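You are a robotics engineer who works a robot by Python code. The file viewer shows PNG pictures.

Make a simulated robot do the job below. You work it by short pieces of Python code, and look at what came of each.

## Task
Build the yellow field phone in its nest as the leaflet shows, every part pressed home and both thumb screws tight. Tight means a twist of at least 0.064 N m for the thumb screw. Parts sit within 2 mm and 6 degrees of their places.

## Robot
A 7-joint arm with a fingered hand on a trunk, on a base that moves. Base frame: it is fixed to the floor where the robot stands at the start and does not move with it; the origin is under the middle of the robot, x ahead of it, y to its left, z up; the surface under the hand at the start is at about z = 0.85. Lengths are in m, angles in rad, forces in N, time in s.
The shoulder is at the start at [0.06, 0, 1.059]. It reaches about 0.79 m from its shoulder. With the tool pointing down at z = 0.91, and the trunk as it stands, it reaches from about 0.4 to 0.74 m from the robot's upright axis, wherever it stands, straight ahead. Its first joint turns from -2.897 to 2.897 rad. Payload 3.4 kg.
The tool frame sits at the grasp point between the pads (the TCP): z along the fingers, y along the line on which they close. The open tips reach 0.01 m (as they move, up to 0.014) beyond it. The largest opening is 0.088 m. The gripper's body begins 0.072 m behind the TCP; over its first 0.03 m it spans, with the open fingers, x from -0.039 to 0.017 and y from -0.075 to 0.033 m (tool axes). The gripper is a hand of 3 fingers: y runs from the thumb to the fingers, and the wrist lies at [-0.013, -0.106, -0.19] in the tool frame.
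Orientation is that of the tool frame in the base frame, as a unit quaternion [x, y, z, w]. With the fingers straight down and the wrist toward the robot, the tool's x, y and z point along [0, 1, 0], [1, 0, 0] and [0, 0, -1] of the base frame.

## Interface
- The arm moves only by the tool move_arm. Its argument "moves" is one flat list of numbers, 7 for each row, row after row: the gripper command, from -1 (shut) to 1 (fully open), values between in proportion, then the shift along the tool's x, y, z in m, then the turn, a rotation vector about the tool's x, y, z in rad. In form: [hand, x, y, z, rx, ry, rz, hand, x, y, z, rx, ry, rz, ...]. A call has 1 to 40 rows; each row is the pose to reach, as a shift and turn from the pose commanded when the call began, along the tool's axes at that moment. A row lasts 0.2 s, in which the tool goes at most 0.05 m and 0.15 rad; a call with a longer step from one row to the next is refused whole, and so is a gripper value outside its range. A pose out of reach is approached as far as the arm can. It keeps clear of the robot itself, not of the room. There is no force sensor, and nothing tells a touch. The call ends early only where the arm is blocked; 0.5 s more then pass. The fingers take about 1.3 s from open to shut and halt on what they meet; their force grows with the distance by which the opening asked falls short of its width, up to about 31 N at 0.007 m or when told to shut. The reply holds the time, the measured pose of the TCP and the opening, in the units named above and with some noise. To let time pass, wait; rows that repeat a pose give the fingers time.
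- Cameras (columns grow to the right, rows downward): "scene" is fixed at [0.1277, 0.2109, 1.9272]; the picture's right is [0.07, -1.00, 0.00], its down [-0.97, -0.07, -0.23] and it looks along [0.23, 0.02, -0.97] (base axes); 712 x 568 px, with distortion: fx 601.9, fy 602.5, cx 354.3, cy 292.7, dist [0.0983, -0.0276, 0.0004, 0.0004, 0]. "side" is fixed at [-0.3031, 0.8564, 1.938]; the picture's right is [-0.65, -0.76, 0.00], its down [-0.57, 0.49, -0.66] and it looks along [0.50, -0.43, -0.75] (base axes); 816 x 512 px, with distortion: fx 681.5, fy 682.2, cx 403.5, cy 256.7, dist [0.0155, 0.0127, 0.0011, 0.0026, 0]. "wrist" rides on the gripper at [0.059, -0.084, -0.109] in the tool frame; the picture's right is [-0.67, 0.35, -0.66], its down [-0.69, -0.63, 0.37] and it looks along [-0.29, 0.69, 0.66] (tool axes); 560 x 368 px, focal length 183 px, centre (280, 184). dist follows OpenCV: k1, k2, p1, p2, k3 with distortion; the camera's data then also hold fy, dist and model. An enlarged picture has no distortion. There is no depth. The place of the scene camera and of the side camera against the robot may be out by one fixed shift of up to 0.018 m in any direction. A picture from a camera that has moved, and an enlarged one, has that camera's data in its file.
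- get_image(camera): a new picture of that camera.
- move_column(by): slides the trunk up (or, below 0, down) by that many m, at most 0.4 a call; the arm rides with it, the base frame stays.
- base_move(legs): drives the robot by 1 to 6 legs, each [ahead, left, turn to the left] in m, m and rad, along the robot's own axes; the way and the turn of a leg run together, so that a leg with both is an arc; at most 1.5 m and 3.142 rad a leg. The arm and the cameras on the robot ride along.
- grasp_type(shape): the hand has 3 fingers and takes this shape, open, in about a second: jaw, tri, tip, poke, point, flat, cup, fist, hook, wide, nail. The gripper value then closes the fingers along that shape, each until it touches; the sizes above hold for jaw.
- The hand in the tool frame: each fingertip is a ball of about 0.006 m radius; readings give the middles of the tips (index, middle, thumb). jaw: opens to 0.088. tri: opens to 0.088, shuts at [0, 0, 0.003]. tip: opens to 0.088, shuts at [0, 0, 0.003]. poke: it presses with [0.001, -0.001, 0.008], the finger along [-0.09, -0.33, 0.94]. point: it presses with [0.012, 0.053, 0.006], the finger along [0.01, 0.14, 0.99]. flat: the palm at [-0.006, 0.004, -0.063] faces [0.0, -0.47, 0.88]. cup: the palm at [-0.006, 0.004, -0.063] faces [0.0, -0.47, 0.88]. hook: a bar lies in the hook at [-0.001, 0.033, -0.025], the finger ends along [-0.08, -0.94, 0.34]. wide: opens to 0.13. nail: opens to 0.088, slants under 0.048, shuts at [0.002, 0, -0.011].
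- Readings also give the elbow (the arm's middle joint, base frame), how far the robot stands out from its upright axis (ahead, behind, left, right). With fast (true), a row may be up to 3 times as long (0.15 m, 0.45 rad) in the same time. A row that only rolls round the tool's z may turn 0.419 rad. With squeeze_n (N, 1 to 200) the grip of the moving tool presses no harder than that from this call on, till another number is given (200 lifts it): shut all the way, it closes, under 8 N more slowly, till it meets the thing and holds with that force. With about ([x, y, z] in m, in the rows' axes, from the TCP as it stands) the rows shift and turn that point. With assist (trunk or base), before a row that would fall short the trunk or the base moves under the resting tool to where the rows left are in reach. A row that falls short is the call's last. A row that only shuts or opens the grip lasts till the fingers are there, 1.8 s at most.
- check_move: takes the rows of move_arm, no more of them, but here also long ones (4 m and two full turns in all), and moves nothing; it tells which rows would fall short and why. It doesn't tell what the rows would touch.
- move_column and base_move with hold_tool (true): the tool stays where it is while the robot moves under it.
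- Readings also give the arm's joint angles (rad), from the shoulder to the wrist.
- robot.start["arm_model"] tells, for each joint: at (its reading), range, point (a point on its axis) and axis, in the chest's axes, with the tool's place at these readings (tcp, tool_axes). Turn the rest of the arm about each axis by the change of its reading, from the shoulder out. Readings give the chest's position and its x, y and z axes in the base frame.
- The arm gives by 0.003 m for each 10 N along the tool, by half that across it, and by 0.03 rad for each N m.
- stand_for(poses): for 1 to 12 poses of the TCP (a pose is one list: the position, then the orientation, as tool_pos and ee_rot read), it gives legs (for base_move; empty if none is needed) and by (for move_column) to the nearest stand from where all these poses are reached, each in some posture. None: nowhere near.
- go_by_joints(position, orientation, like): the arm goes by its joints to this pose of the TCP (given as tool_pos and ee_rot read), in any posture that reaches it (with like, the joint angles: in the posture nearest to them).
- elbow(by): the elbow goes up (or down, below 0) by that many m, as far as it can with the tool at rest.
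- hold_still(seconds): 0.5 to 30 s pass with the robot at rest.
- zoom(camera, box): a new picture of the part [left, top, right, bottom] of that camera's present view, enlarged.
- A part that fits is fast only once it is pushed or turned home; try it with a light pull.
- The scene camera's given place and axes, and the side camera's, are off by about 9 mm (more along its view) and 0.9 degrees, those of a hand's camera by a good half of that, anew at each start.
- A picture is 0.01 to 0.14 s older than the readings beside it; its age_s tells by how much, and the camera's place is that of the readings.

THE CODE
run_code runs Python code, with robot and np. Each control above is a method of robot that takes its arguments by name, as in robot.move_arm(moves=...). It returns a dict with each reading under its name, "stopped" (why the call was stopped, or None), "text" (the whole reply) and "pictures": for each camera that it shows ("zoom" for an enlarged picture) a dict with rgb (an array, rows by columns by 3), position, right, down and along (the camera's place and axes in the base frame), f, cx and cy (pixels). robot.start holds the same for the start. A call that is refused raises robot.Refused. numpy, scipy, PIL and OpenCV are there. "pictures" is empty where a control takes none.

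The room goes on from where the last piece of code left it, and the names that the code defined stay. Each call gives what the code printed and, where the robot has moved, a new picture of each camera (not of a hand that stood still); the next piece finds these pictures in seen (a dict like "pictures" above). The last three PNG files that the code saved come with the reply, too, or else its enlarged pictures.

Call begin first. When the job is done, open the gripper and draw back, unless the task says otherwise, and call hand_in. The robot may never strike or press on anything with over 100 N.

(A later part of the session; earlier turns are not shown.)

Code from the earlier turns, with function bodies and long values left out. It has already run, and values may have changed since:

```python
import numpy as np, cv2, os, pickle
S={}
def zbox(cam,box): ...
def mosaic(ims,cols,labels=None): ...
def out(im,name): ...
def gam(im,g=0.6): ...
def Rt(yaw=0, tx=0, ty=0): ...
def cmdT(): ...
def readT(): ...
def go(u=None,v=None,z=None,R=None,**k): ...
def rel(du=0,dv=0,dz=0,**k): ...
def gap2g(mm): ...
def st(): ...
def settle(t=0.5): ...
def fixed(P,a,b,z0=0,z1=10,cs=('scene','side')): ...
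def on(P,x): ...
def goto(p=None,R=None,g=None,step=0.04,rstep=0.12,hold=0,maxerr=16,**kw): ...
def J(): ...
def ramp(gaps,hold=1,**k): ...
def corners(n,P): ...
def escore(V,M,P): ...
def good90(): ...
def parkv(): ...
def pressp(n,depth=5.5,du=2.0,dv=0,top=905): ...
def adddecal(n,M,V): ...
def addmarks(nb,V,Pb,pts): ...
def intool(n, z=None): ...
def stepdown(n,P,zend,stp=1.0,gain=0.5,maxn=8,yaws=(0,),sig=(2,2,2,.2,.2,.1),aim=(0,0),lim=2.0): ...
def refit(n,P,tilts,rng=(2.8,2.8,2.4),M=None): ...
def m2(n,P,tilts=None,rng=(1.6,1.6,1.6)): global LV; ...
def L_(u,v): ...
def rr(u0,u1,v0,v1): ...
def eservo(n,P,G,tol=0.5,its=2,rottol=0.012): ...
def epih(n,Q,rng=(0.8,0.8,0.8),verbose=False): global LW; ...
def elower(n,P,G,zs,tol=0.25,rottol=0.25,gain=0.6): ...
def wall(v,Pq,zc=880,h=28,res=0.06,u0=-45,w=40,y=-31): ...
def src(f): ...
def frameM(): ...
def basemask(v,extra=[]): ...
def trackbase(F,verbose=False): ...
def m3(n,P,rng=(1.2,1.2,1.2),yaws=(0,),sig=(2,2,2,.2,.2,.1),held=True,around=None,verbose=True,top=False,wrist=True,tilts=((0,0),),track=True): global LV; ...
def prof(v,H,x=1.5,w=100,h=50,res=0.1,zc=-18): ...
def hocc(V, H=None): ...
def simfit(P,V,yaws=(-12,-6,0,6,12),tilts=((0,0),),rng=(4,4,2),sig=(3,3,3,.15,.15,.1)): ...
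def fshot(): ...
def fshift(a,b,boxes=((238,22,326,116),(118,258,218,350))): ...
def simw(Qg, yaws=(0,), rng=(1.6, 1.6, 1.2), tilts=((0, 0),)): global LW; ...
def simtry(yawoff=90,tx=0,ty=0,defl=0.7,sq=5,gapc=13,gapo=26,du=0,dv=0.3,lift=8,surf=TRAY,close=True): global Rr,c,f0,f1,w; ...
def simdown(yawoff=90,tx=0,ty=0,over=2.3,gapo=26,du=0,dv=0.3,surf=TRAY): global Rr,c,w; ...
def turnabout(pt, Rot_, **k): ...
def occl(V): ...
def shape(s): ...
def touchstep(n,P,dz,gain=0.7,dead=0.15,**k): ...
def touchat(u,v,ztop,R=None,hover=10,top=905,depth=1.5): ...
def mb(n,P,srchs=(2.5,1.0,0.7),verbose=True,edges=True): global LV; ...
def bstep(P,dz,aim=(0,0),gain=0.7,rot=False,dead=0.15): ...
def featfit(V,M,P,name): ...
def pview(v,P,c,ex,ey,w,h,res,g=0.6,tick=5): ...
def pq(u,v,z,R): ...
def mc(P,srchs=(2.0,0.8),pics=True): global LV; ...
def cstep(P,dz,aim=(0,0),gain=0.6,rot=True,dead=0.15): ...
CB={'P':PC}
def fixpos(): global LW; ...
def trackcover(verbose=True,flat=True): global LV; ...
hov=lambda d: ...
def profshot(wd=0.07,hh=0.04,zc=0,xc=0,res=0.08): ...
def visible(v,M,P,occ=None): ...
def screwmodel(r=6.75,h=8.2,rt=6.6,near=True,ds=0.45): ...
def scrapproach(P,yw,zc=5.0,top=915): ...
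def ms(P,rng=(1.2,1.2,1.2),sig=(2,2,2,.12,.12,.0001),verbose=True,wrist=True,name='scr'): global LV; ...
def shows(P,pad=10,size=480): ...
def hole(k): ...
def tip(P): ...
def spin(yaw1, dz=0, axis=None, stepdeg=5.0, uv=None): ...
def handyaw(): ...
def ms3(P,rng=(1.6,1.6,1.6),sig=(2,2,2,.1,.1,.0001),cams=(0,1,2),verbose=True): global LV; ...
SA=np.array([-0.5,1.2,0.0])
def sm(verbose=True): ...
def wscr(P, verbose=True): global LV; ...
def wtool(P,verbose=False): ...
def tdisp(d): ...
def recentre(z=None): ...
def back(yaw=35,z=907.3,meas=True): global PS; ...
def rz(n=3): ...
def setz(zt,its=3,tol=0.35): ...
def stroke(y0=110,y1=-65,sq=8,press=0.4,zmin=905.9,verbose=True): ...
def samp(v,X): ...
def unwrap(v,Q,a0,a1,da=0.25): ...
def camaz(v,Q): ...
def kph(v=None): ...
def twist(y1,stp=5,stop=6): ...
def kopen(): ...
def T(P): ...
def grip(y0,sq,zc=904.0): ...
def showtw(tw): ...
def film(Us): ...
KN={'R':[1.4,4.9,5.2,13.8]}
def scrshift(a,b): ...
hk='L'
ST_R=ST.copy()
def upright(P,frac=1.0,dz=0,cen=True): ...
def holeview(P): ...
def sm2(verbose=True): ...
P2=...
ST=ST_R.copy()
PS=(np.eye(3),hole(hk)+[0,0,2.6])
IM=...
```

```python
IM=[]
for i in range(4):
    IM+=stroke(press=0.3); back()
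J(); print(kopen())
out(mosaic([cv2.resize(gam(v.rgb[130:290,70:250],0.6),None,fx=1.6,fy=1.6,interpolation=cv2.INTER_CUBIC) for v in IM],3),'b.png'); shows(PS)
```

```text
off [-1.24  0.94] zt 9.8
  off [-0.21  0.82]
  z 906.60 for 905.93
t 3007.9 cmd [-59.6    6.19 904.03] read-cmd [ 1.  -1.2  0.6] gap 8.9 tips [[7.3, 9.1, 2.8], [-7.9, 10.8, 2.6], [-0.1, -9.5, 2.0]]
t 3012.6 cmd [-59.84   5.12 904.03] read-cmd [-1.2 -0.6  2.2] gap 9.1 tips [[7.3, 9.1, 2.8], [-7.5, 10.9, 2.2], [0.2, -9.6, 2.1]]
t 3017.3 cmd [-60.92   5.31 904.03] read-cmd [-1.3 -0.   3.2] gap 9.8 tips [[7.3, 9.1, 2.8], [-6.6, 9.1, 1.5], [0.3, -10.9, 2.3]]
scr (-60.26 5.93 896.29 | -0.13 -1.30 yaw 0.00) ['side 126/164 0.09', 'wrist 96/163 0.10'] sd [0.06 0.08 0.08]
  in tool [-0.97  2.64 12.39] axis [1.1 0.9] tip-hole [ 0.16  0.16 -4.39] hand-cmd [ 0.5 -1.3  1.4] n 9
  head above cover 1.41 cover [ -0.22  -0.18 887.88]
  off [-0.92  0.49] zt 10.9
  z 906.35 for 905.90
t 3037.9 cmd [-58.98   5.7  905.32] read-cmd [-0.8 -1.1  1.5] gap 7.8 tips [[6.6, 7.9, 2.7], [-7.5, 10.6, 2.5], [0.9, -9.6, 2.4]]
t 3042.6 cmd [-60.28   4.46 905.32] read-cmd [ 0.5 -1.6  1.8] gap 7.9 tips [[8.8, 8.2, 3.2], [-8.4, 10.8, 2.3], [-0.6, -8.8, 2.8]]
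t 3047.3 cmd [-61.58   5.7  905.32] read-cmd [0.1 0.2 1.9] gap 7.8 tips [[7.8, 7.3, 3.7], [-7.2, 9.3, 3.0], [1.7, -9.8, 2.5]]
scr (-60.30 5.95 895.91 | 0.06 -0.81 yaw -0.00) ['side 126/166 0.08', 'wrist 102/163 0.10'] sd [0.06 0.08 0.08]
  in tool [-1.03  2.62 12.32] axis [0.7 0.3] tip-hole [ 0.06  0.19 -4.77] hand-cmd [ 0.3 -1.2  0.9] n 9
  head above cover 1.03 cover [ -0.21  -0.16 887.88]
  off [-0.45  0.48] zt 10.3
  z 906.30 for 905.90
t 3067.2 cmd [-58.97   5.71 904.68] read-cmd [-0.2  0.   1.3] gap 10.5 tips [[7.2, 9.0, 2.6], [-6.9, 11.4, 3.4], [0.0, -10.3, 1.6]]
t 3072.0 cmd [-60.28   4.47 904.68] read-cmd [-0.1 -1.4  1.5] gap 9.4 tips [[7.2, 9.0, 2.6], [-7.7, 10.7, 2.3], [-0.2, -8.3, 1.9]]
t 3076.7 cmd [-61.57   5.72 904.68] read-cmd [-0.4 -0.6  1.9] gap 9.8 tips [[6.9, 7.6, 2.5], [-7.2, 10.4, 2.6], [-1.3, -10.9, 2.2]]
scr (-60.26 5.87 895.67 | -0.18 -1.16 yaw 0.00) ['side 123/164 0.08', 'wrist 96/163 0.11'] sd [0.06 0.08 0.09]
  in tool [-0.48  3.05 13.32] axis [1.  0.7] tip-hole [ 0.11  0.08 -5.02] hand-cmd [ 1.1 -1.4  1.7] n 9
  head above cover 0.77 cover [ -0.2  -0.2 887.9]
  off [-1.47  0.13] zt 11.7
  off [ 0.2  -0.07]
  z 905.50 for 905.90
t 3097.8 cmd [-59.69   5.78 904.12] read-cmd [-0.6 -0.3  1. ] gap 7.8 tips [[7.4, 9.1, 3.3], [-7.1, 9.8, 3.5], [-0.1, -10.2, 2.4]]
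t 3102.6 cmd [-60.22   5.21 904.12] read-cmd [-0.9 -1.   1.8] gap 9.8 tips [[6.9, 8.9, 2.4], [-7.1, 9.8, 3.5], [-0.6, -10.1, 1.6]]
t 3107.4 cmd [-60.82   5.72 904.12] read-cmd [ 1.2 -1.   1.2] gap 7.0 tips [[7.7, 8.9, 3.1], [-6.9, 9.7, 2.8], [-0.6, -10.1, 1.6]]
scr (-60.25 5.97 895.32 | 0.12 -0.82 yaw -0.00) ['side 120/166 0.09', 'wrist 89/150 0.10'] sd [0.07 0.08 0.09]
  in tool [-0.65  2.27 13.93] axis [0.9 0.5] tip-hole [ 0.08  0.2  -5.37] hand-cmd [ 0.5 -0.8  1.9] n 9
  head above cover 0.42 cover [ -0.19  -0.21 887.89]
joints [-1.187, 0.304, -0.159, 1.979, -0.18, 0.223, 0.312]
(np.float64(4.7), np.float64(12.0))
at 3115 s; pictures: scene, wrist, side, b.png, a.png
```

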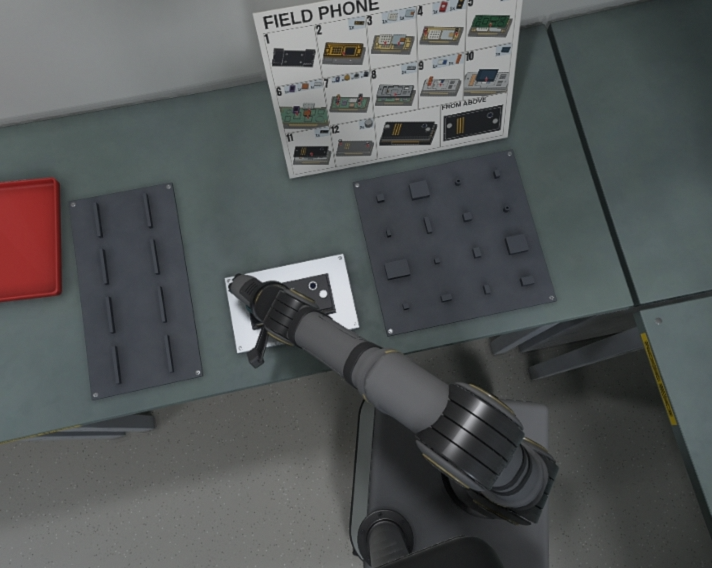

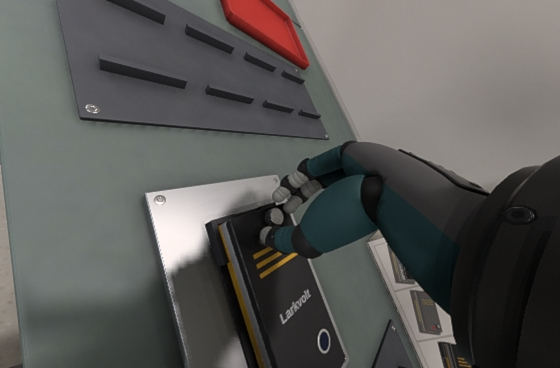

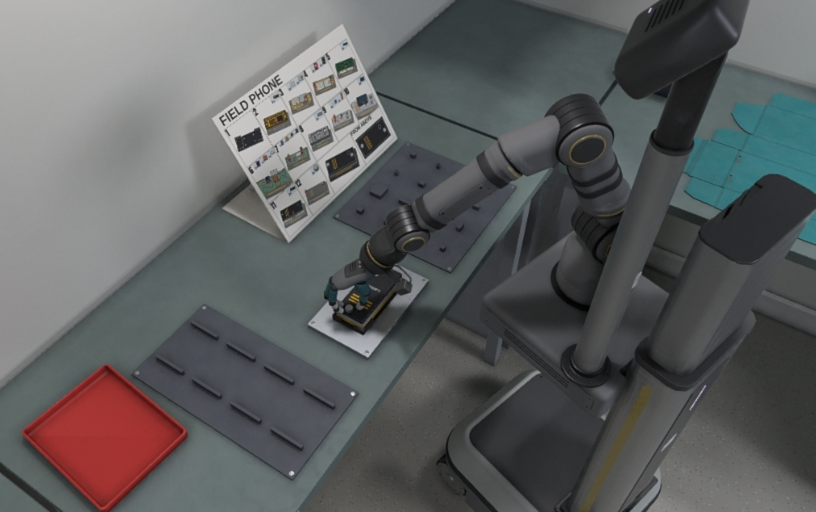

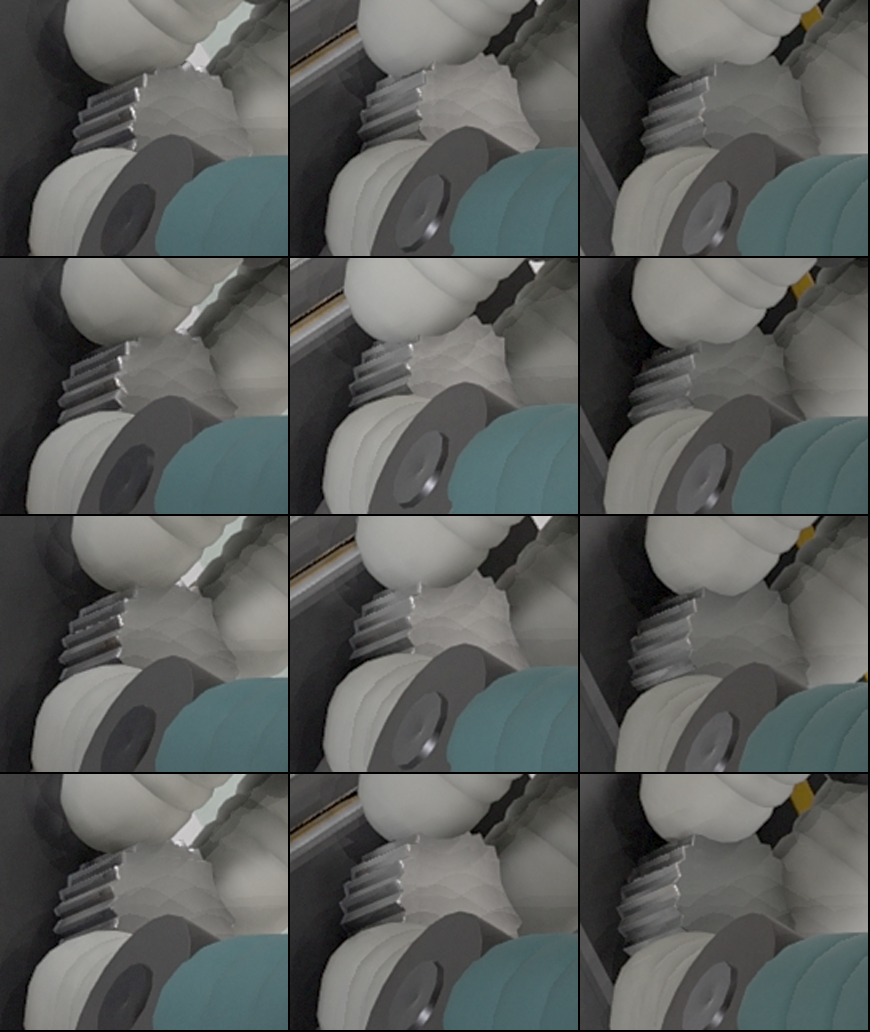

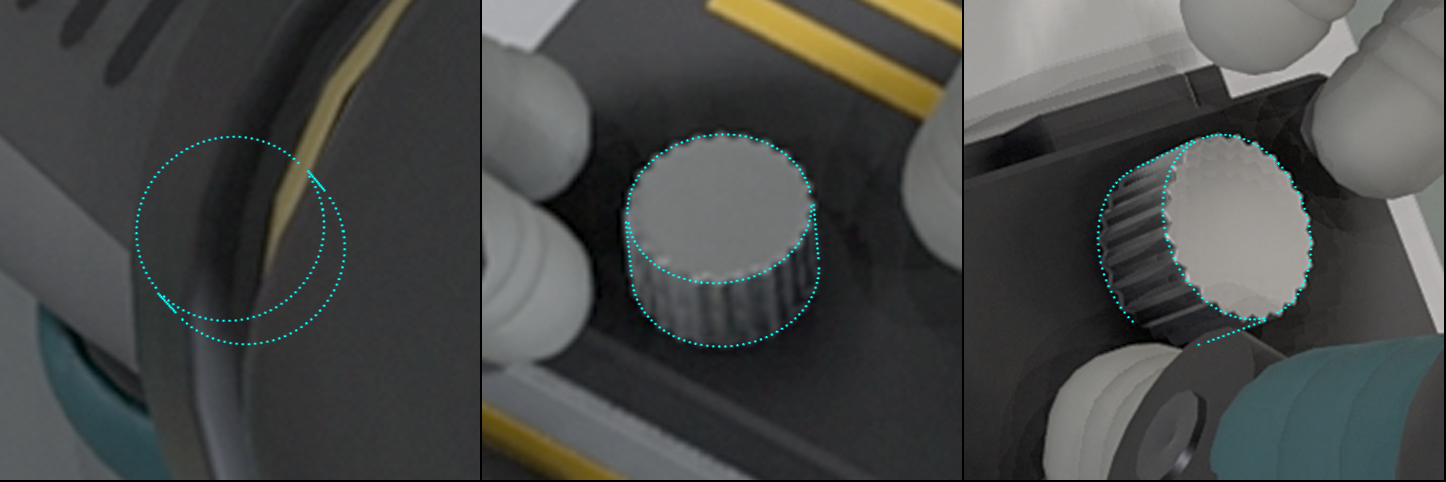

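```python
def twist(y1,stp=5,stop=6,dzs=0.0):
    ph,a,U,v,az=kph(); L=[(S['yaw'],0.0,a,readT()[1][2]-cmdT()[1][2])]; Us=[U]; Vs=[v]; tot=0
    while S['yaw']>y1+0.1:
        spin(max(y1,S['yaw']-stp),stepdeg=2.5,axis=hole(hk),dz=dzs); p2,a,U,v,az=kph(); d=((p2-ph+stp/2+7.5)%15)-7.5-stp/2; tot+=d; ph=p2
        L.append((S['yaw'],tot,a,readT()[1][2]-cmdT()[1][2])); Us.append(U); Vs.append(v); th_=np.array(S['r']['fingertips'][2])*1000
        if abs(th_[0])>3.5 or th_[1]>-6.5: print('  thumb skids',th_); break
        if stop and len(L)>stop and abs(L[-1][1]-L[-1-stop][1])<0.12*stp*stop: break
    print('  hand:screw',' '.join('%.0f:%.1f'%(L[0][0]-t[0],-t[1]) for t in L)); print('  rise',np.round([t[3] for t in L],1).tolist(),'amp',np.round([t[2] for t in L],3).min()); st()
    return L,Us,Vs
grip(110,8,903.8); tw3=twist(-65); showtw(tw3)
back(); print(kopen())
```

```text
off [0.02 0.93] zt 11.1
  z 905.70 cmd 903.8
t 3125.1 cmd [-58.95   5.72 903.8 ] read-cmd [ 0.9 -0.1  1.1] gap 10.5 tips [[7.5, 9.6, 2.0], [-7.6, 12.0, 3.2], [0.2, -8.9, 2.4]]
  knurl open 3.4 gripped 2.6
  hand:screw 0:-0.0 5:0.5 10:1.1 15:8.5 20:9.9 25:14.6 30:21.1 35:27.9 40:26.6 45:32.1 50:38.7 55:44.5 60:39.6 65:40.5 70:42.6 75:45.4 80:53.7 85:59.5 90:57.9 95:55.5 100:64.2 105:69.5 110:74.8 115:77.7 120:78.1 125:86.9 130:86.0 135:92.4 140:93.6 145:91.7 150:101.5 155:105.7 160:111.1 165:117.2 170:122.3 175:128.5
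  rise [1.1, 1.0, 1.5, 1.5, 1.6, 1.5, 1.6, 1.1, 1.2, 1.4, 1.2, 2.1, 2.3, 2.3, 1.3, 1.3, 0.8, 1.3, 1.2, 2.1, 1.9, 2.0, 2.4, 2.6, 2.6, 2.4, 2.5, 1.4, 1.1, 1.4, 1.5, 1.8, 1.9, 1.9, 1.6, 2.0] amp 0.002
t 3176.3 cmd [-61.55   5.73 903.8 ] read-cmd [ 0.1 -0.2  2. ] gap 6.4 tips [[6.8, 8.9, 3.6], [-6.6, 11.1, 3.5], [-0.5, -10.1, 3.0]]
scr (-60.24 5.89 895.03 | -0.24 -1.16 yaw 0.00) ['side 118/164 0.09', 'wrist 102/163 0.10'] sd [0.06 0.08 0.09]
  in tool [-1.68  3.68 13.54] axis [0.7 0.8] tip-hole [ 0.13  0.13 -5.66] hand-cmd [ 0.4 -2.6  1.3] n 9
  head above cover 0.14 cover [ -0.19  -0.21 887.89]
(np.float64(12.6), np.float64(13.5))
at 3184 s; pictures: scene, wrist, side, a.png, b.png
```

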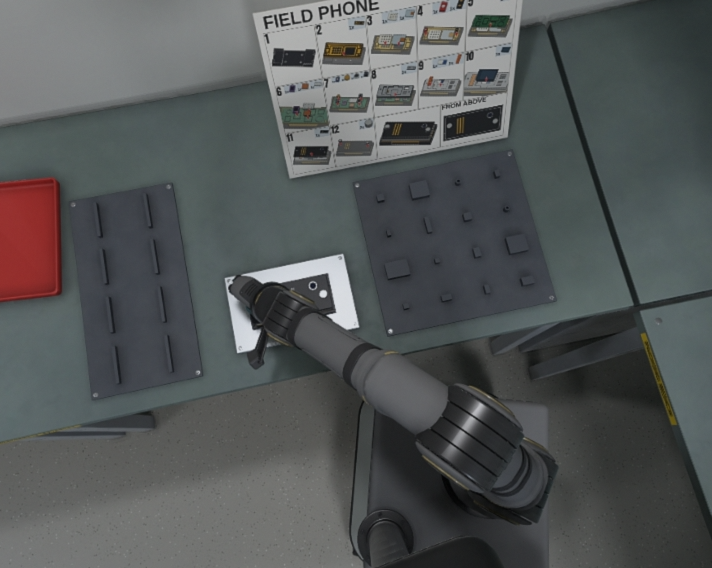

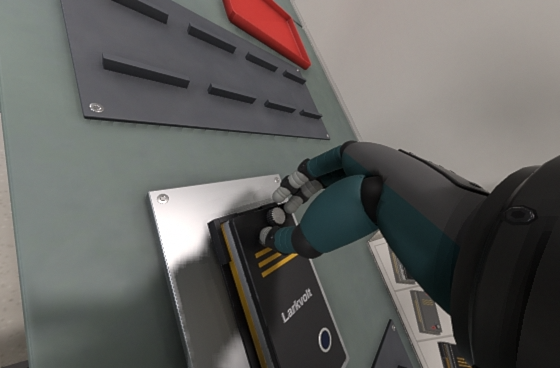

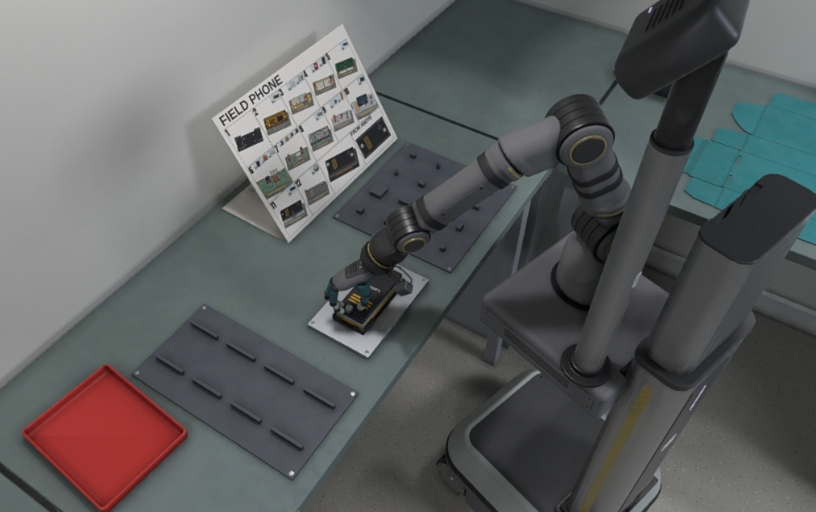

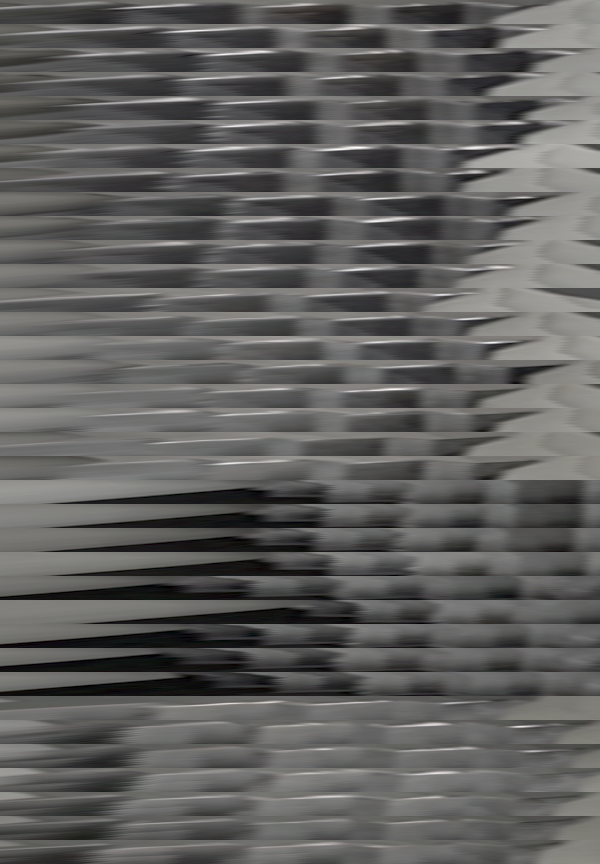

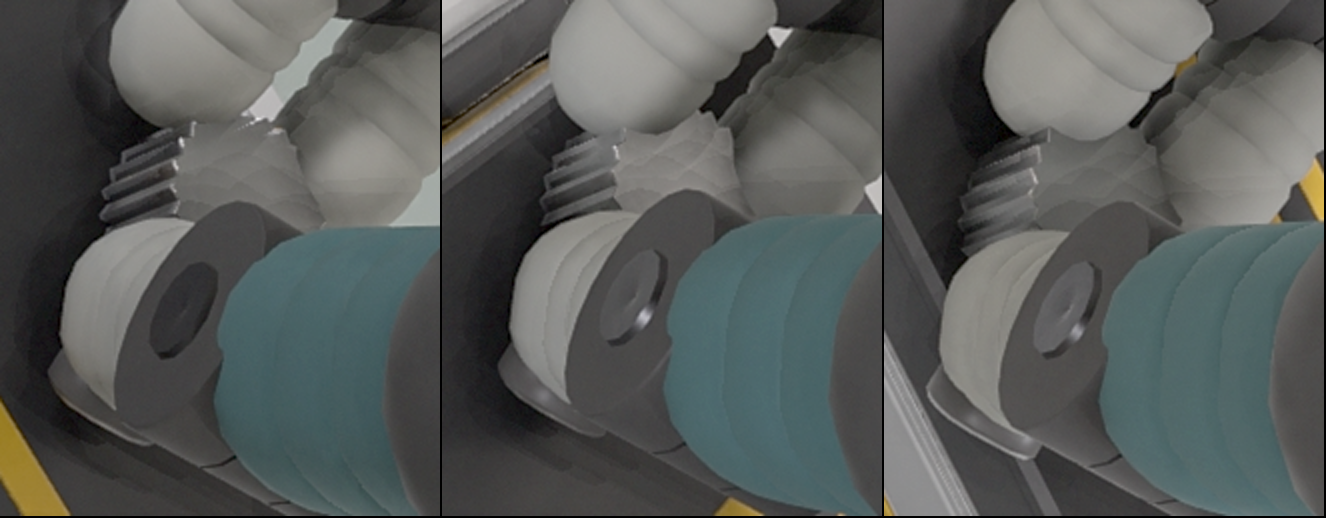

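```python
def kopen2():
    r_=[kopen() for i in range(2)]; z=sum(a*np.exp(1j*np.radians(p*24)) for p,a in r_); return round(float(np.degrees(np.angle(z))/24%15),1)
def nip(sq,ang=20,y0=45,zc=903.0,verbose=False):
    # one short stroke, then release and read the knurl
    if abs(S['yaw']-y0)>0.1: spin(y0,stepdeg=8,axis=hole(hk))
    recentre(906.0); t=wtool(PS); d=tdisp(t-ST)
    if np.linalg.norm(d)>1.0:
        d=d*min(1,2/np.linalg.norm(d))*0.5; rel(du=d[0],dv=d[1],step=0.002); settle(); t=wtool(PS); d=tdisp(t-ST)
    ramp([18],hold=2,squeeze_n=sq); go(z=zc,step=0.001)
    goto(g=gap2g(4 if sq<=10 else 0),hold=5,squeeze_n=sq); z0=readT()[1][2]; a=fshot()
    spin(y0-ang,stepdeg=3,axis=hole(hk)); z1=readT()[1][2]; b=fshot(); tp=(np.array(S['r']['fingertips'])*1000).round(1).tolist()
    ramp([14,24],hold=2); go(z=907,step=0.002); spin(35,stepdeg=8,axis=hole(hk)); k=kopen2(); dk=(KN[hk][-1]-k+2)%15-2; KN[hk].append(k)
    print('sq',sq,'ang',ang,'off',d.round(1),'z %.1f->%.1f'%(z0,z1),'tips',tp,'knurl',k,'adv(mod 15) %.1f'%dk); return [a,b]
def shownips(ims): out(mosaic([cv2.resize(gam(v.rgb[110:330,60:270],0.6),None,fx=1.2,fy=1.2,interpolation=cv2.INTER_CUBIC) for v in ims],6),'b.png')
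KN['L']=[kopen2()]; print(KN); NI=[]
for i in range(4): NI+=nip(8,ang=13)
shownips(NI)
```

```text
{'R': [1.4, 4.9, 5.2, 13.8], 'L': [12.6]}
sq 8 ang 13 off [-0.4  1.4] z 903.9->904.0 tips [[6.7, 7.2, 3.5], [-8.0, 11.6, 3.5], [-1.0, -8.7, 2.1]] knurl 8.0 adv(mod 15) 4.6
sq 8 ang 13 off [-1.3  2.5] z 904.4->905.1 tips [[8.3, 9.5, 2.6], [-6.1, 11.9, 2.8], [0.5, -9.7, 1.2]] knurl 6.4 adv(mod 15) 1.6
sq 8 ang 13 off [-1.   1.6] z 904.5->904.5 tips [[8.3, 8.9, 2.5], [-7.9, 11.0, 2.6], [-1.8, -8.6, 2.2]] knurl 4.9 adv(mod 15) 1.5
sq 8 ang 13 off [-1.   0.8] z 904.7->905.1 tips [[7.3, 9.0, 3.5], [-8.3, 11.5, 3.4], [-0.9, -9.0, 1.0]] knurl 4.4 adv(mod 15) 0.5
at 3242 s; pictures: scene, wrist, side, b.png
```

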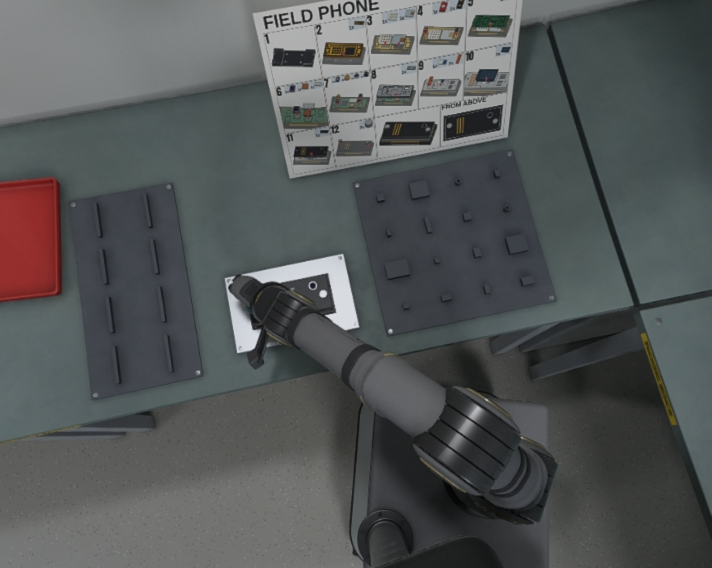

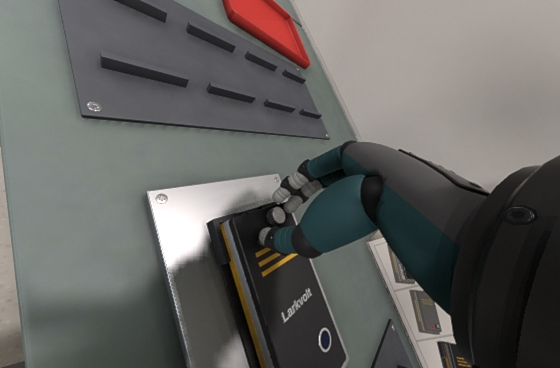

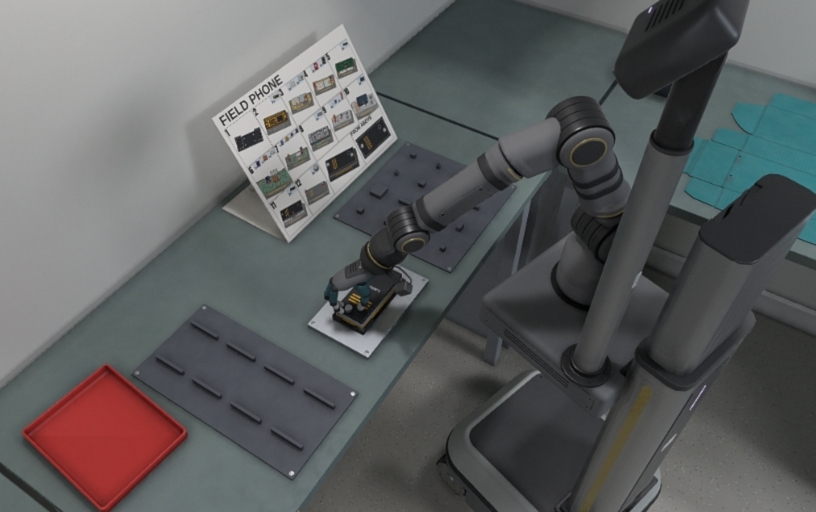

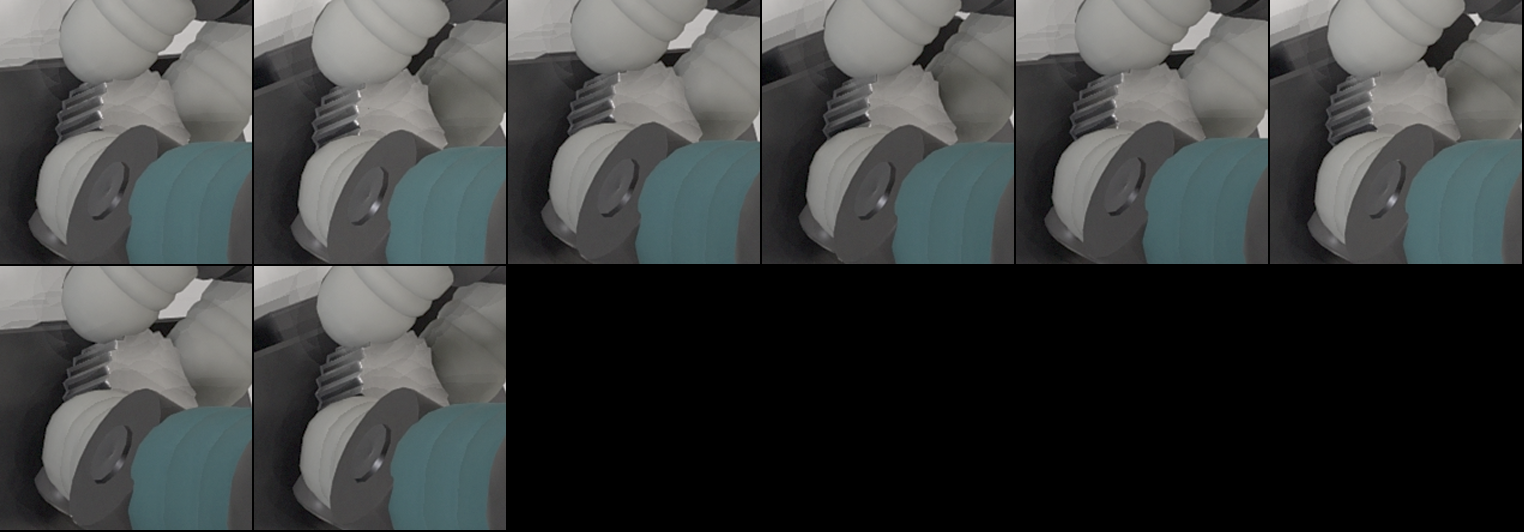

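```python
BIAS={'L':np.array([-0.7,1.3]),'R':np.array([-0.6,0.3])}
def recentre(z=None):
    C=cmdT(); a=on(C,SA); h=hole(hk)[:2]+BIAS[hk]; go(C[1][0]+h[0]-a[0],C[1][1]+h[1]-a[1],C[1][2] if z is None else z,step=0.002); settle()
NI=[]
for sq_ in (8,8,12,12): NI+=nip(sq_,ang=30,y0=55)
shownips(NI)
```

```text
sq 8 ang 30 off [-0.6  0.5] z 905.1->904.9 tips [[6.9, 6.1, 2.9], [-8.4, 11.7, 2.9], [0.8, -8.3, 1.4]] knurl 1.4 adv(mod 15) 3.0
sq 8 ang 30 off [-0.2  0.2] z 905.1->905.4 tips [[8.3, 8.0, 2.8], [-8.7, 9.7, 2.8], [-0.8, -9.1, 2.8]] knurl 14.2 adv(mod 15) 2.2
sq 12 ang 30 off [-0.5  0.3] z 905.1->905.5 tips [[7.9, 6.6, 3.2], [-5.7, 11.0, 4.5], [-0.7, -9.2, 3.4]] knurl 5.3 adv(mod 15) 8.9
sq 12 ang 30 off [-0.3  0.3] z 905.9->904.5 tips [[7.3, 4.8, 2.9], [-7.5, 14.2, 2.4], [-1.2, -6.8, 1.6]] knurl 5.5 adv(mod 15) -0.2
at 3304 s; pictures: scene, wrist, side, b.png
```

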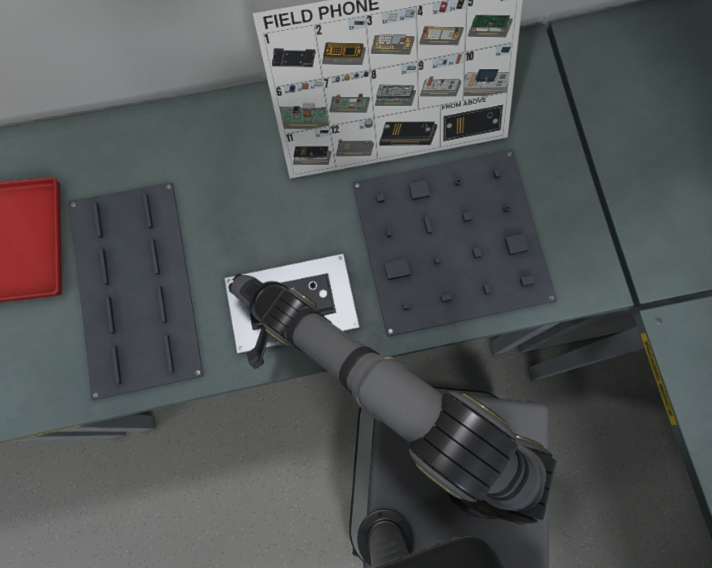

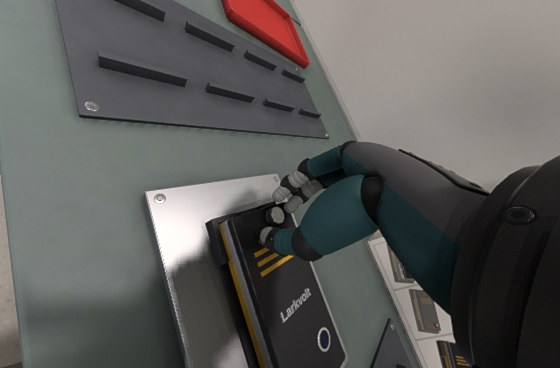

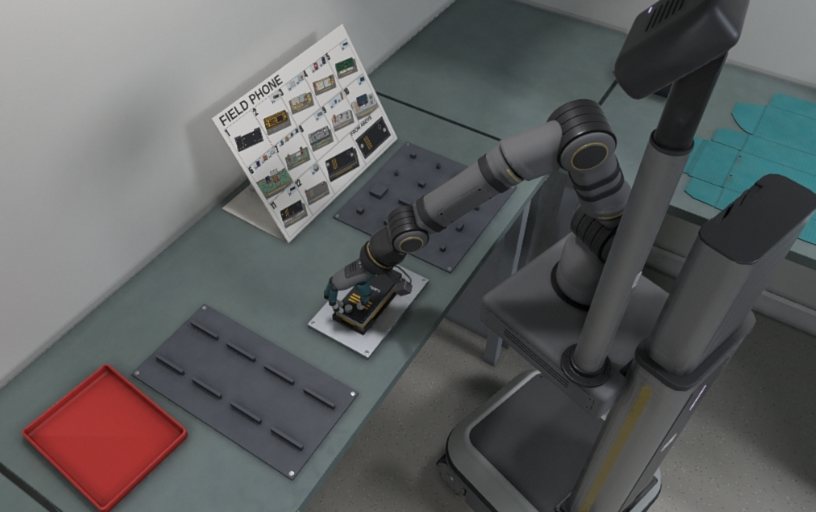

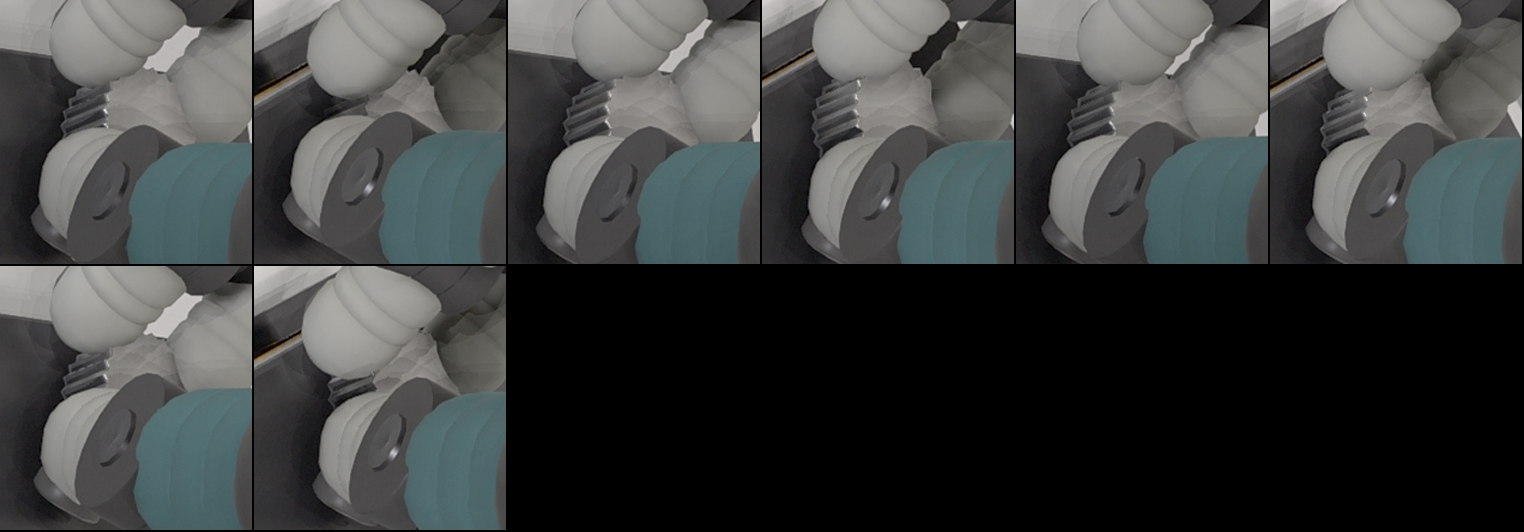

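```python
NI=[]
BIAS['L']=np.array([-0.4,0.7])
for sq_ in (16,16): NI+=nip(sq_,ang=30,y0=105,zc=902.3)
shownips(NI); trackcover()
```

```text
sq 16 ang 30 off [-0.9  1.6] z 905.8->905.2 tips [[7.1, 3.2, 1.7], [-6.7, 12.2, 4.1], [-1.3, -7.4, 2.1]] knurl 4.6 adv(mod 15) 0.9
sq 16 ang 30 off [-0.3  0.9] z 905.2->904.7 tips [[6.1, 0.4, 1.1], [-6.7, 15.3, 3.3], [-2.3, -3.6, 1.7]] knurl 4.6 adv(mod 15) 0.0
cover (-0.20 0.04 887.90 | 0.04 0.08 yaw 0.09) ['scene 2/2 0.02', 'side 7/7 0.01'] sd [0.05 0.06 0.11] [0.18 0.17 0.07]
at 3342 s; pictures: scene, wrist, side, b.png
```

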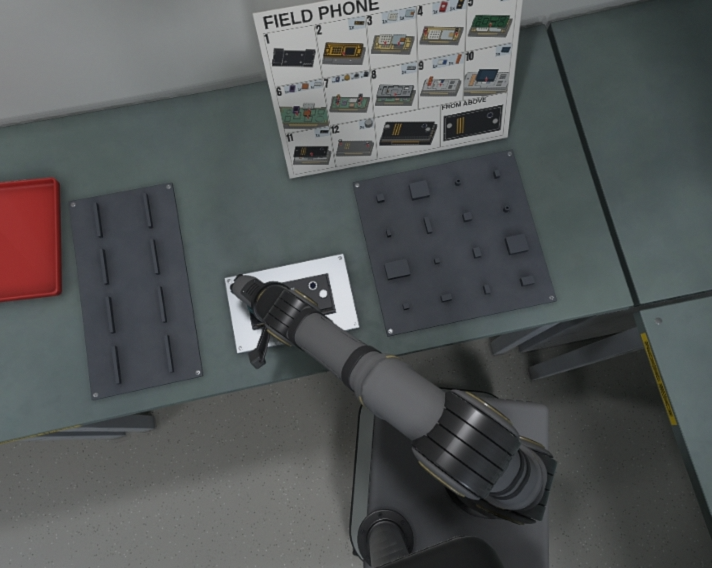

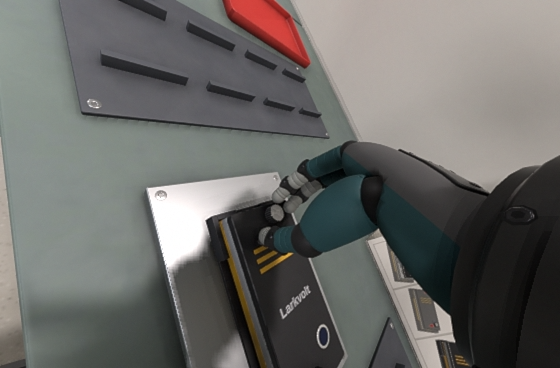

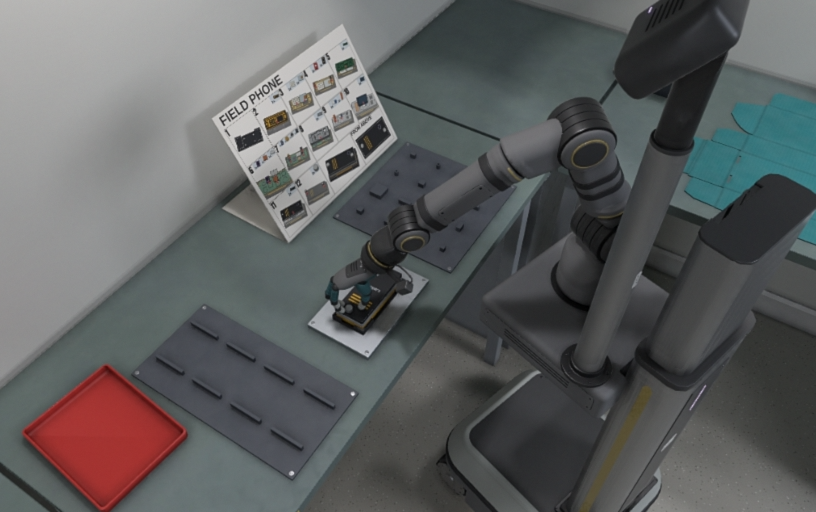

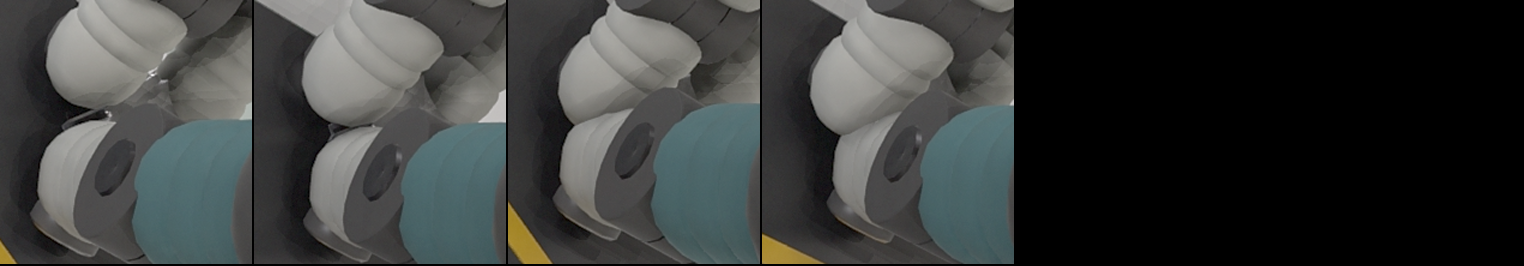

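```python
def nip(sq,ang=30,y0=55,zc=903.0,gap=4,xb=0.6,tol=0.55):
    if abs(S['yaw']-y0)>0.1: spin(y0,stepdeg=8,axis=hole(hk))
    recentre(906.0); tg=ST+[xb,0,0]; ramp([21],hold=1,squeeze_n=sq); go(z=zc+1.5,step=0.001); settle()
    for i in range(5):
        t=wtool(PS); d=tdisp(t-tg)
        if np.linalg.norm(d)<tol or i==4: break
        d=d*min(1,2/np.linalg.norm(d))*0.55; rel(du=d[0],dv=d[1],step=0.002); settle()
    C=cmdT(); ax=on(C,SA)*[1,1,0]+np.r_[tdisp([xb,0]),0]
    ramp([17],hold=2,squeeze_n=sq); go(z=zc,step=0.001)
    goto(g=gap2g(gap),hold=5,squeeze_n=sq); z0=readT()[1][2]; a=fshot(); tp0=(np.array(S['r']['fingertips'])*1000).round(1).tolist()
    spin(y0-ang,stepdeg=3,axis=ax); z1=readT()[1][2]; b=fshot(); tp=(np.array(S['r']['fingertips'])*1000).round(1).tolist()
    ramp([14,24],hold=2); go(z=907,step=0.002); spin(35,stepdeg=8,axis=hole(hk)); k=kopen2(); dk=(KN[hk][-1]-k+2)%15-2; KN[hk].append(k)
    print('sq',sq,'ang',ang,'in tool',t.round(1),'z %.1f->%.1f'%(z0,z1),'tips',tp0,'->',tp,'knurl',k,'adv(mod 15) %.1f'%dk); return [a,b]
NI=[]
for sq_ in (16,16): NI+=nip(sq_,ang=30,y0=75,zc=902.8)
shownips(NI)
```

```text
sq 16 ang 30 in tool [ 0.1  0.9 10.1] z 903.6->905.4 tips [[7.0, 9.9, 2.8], [-7.7, 8.3, 1.9], [1.1, -8.9, 0.7]] -> [[7.0, 7.9, 2.1], [-7.8, 9.8, 2.6], [-1.7, -9.4, 1.1]] knurl 4.2 adv(mod 15) 0.4
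sq 16 ang 30 in tool [-0.3  1.  10.4] z 905.7->904.8 tips [[8.5, 9.1, 4.3], [-8.4, 7.9, 3.3], [1.3, -9.0, 1.5]] -> [[8.9, 8.4, 4.1], [-8.4, 7.8, 3.3], [0.2, -8.9, 2.4]] knurl 4.5 adv(mod 15) -0.3
at 3384 s; pictures: scene, wrist, side, b.png
```

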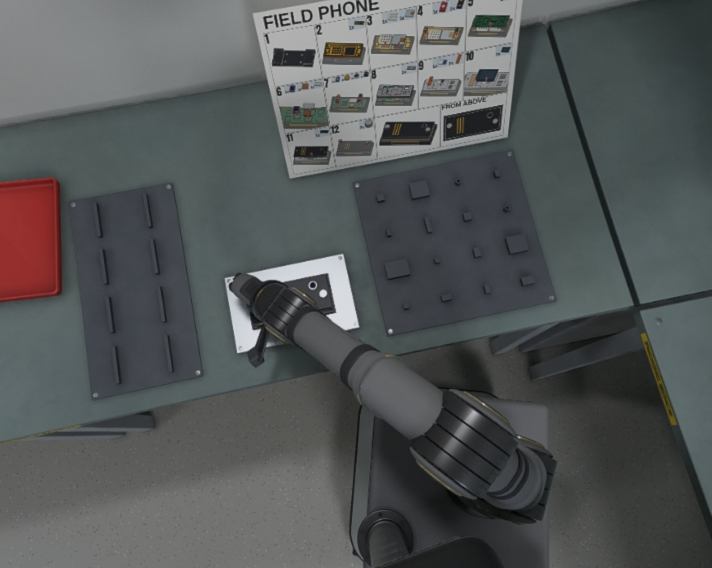

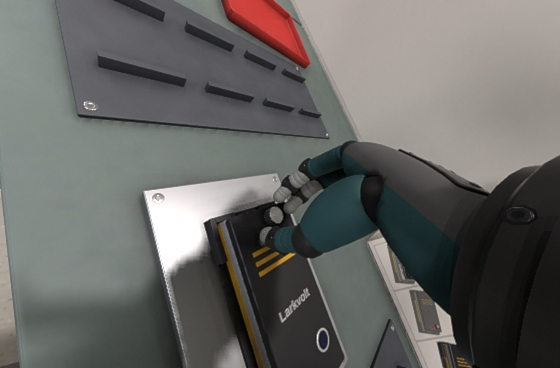

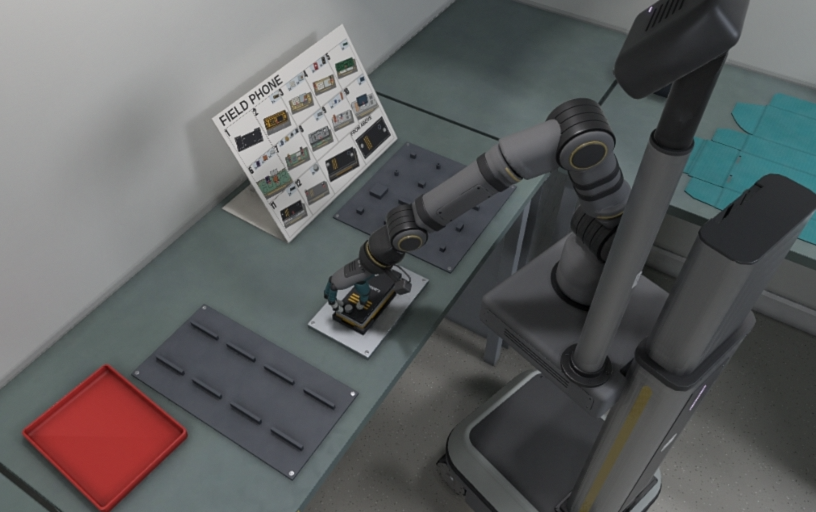

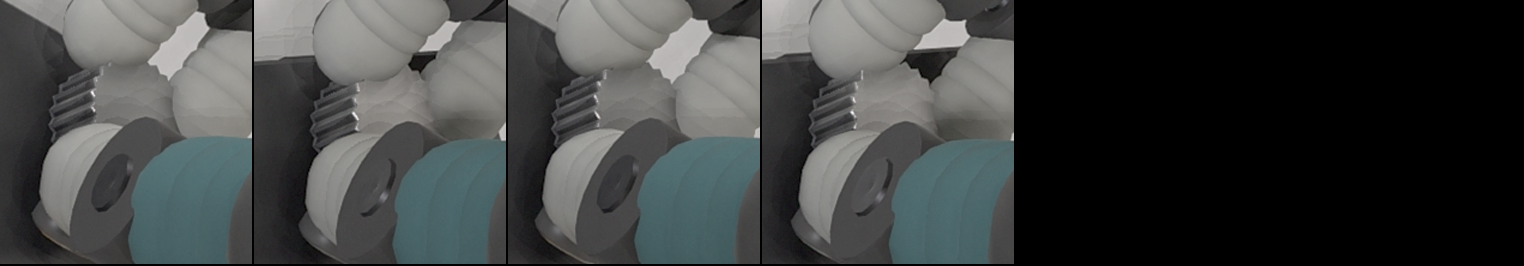

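```python
NI=[]
for sq_,g_ in ((24,2.5),(24,1.5)): NI+=nip(sq_,ang=37,y0=80,zc=902.5,gap=g_)
shownips(NI)
```

```text
sq 24 ang 37 in tool [-0.2  1.2 10.1] z 904.6->903.7 tips [[9.9, 9.7, 2.7], [-9.7, 0.7, -0.2], [0.5, -3.9, -0.3]] -> [[9.6, 12.2, 3.4], [-7.4, 3.9, -0.2], [-1.4, -7.4, 1.5]] knurl 4.5 adv(mod 15) 0.0
sq 24 ang 37 in tool [0.6 1.2 9.1] z 908.5->906.3 tips [[3.3, 2.0, 0.5], [-9.4, -2.9, -2.7], [0.0, -1.9, 0.3]] -> [[4.5, 0.7, 2.2], [-8.4, -3.4, -1.7], [-1.2, -0.1, 1.5]] knurl 14.4 adv(mod 15) 5.1
at 3433 s; pictures: scene, wrist, side, b.png
```

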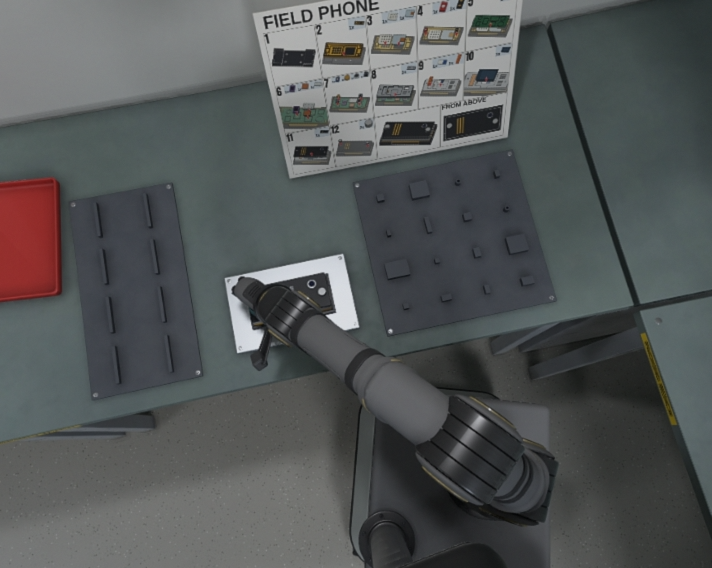

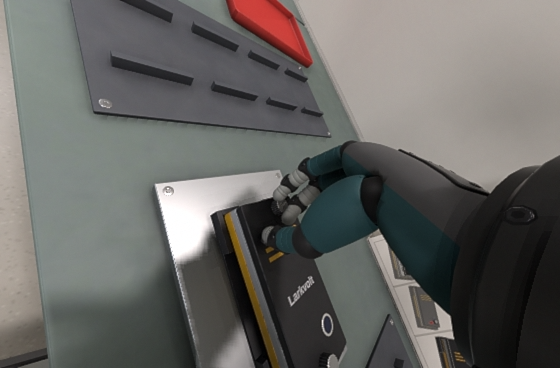

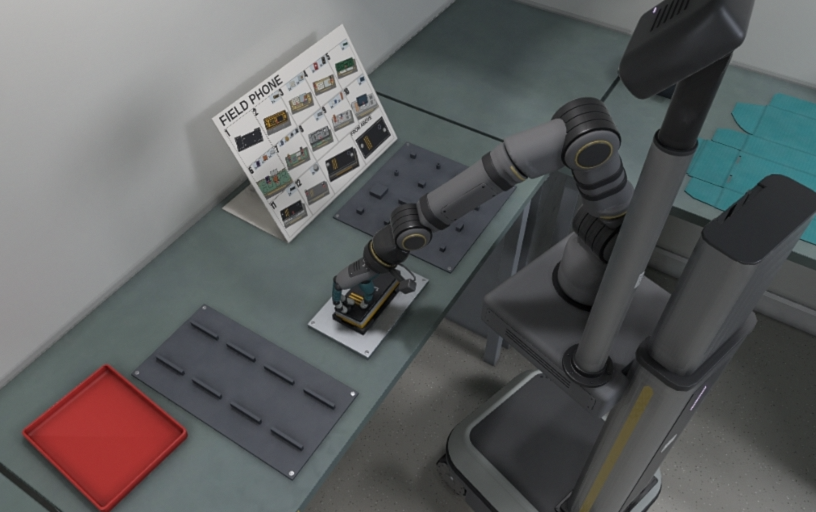

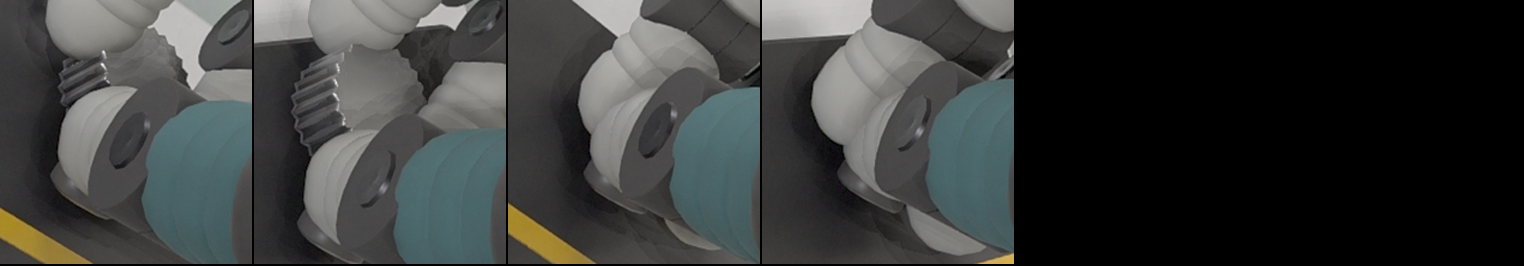

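```python
st()
vs_=fixed(CB['P'],190,110,-35,15)
wv=zbox('wrist',[170,170,420,368])
out(mosaic([gam(v.rgb,0.7) for v in vs_]+[gam(wv.rgb,0.7)],2),'a.png')
```

```text
t 3432.6 cmd [-60.63   7.9  907.  ] read-cmd [  7.  -10.2   1.7] gap 19.4 tips [[8.6, 19.0, 3.2], [-7.6, 5.6, 1.1], [-1.6, -17.4, 1.7]]
at 3433 s; pictures: a.png
```

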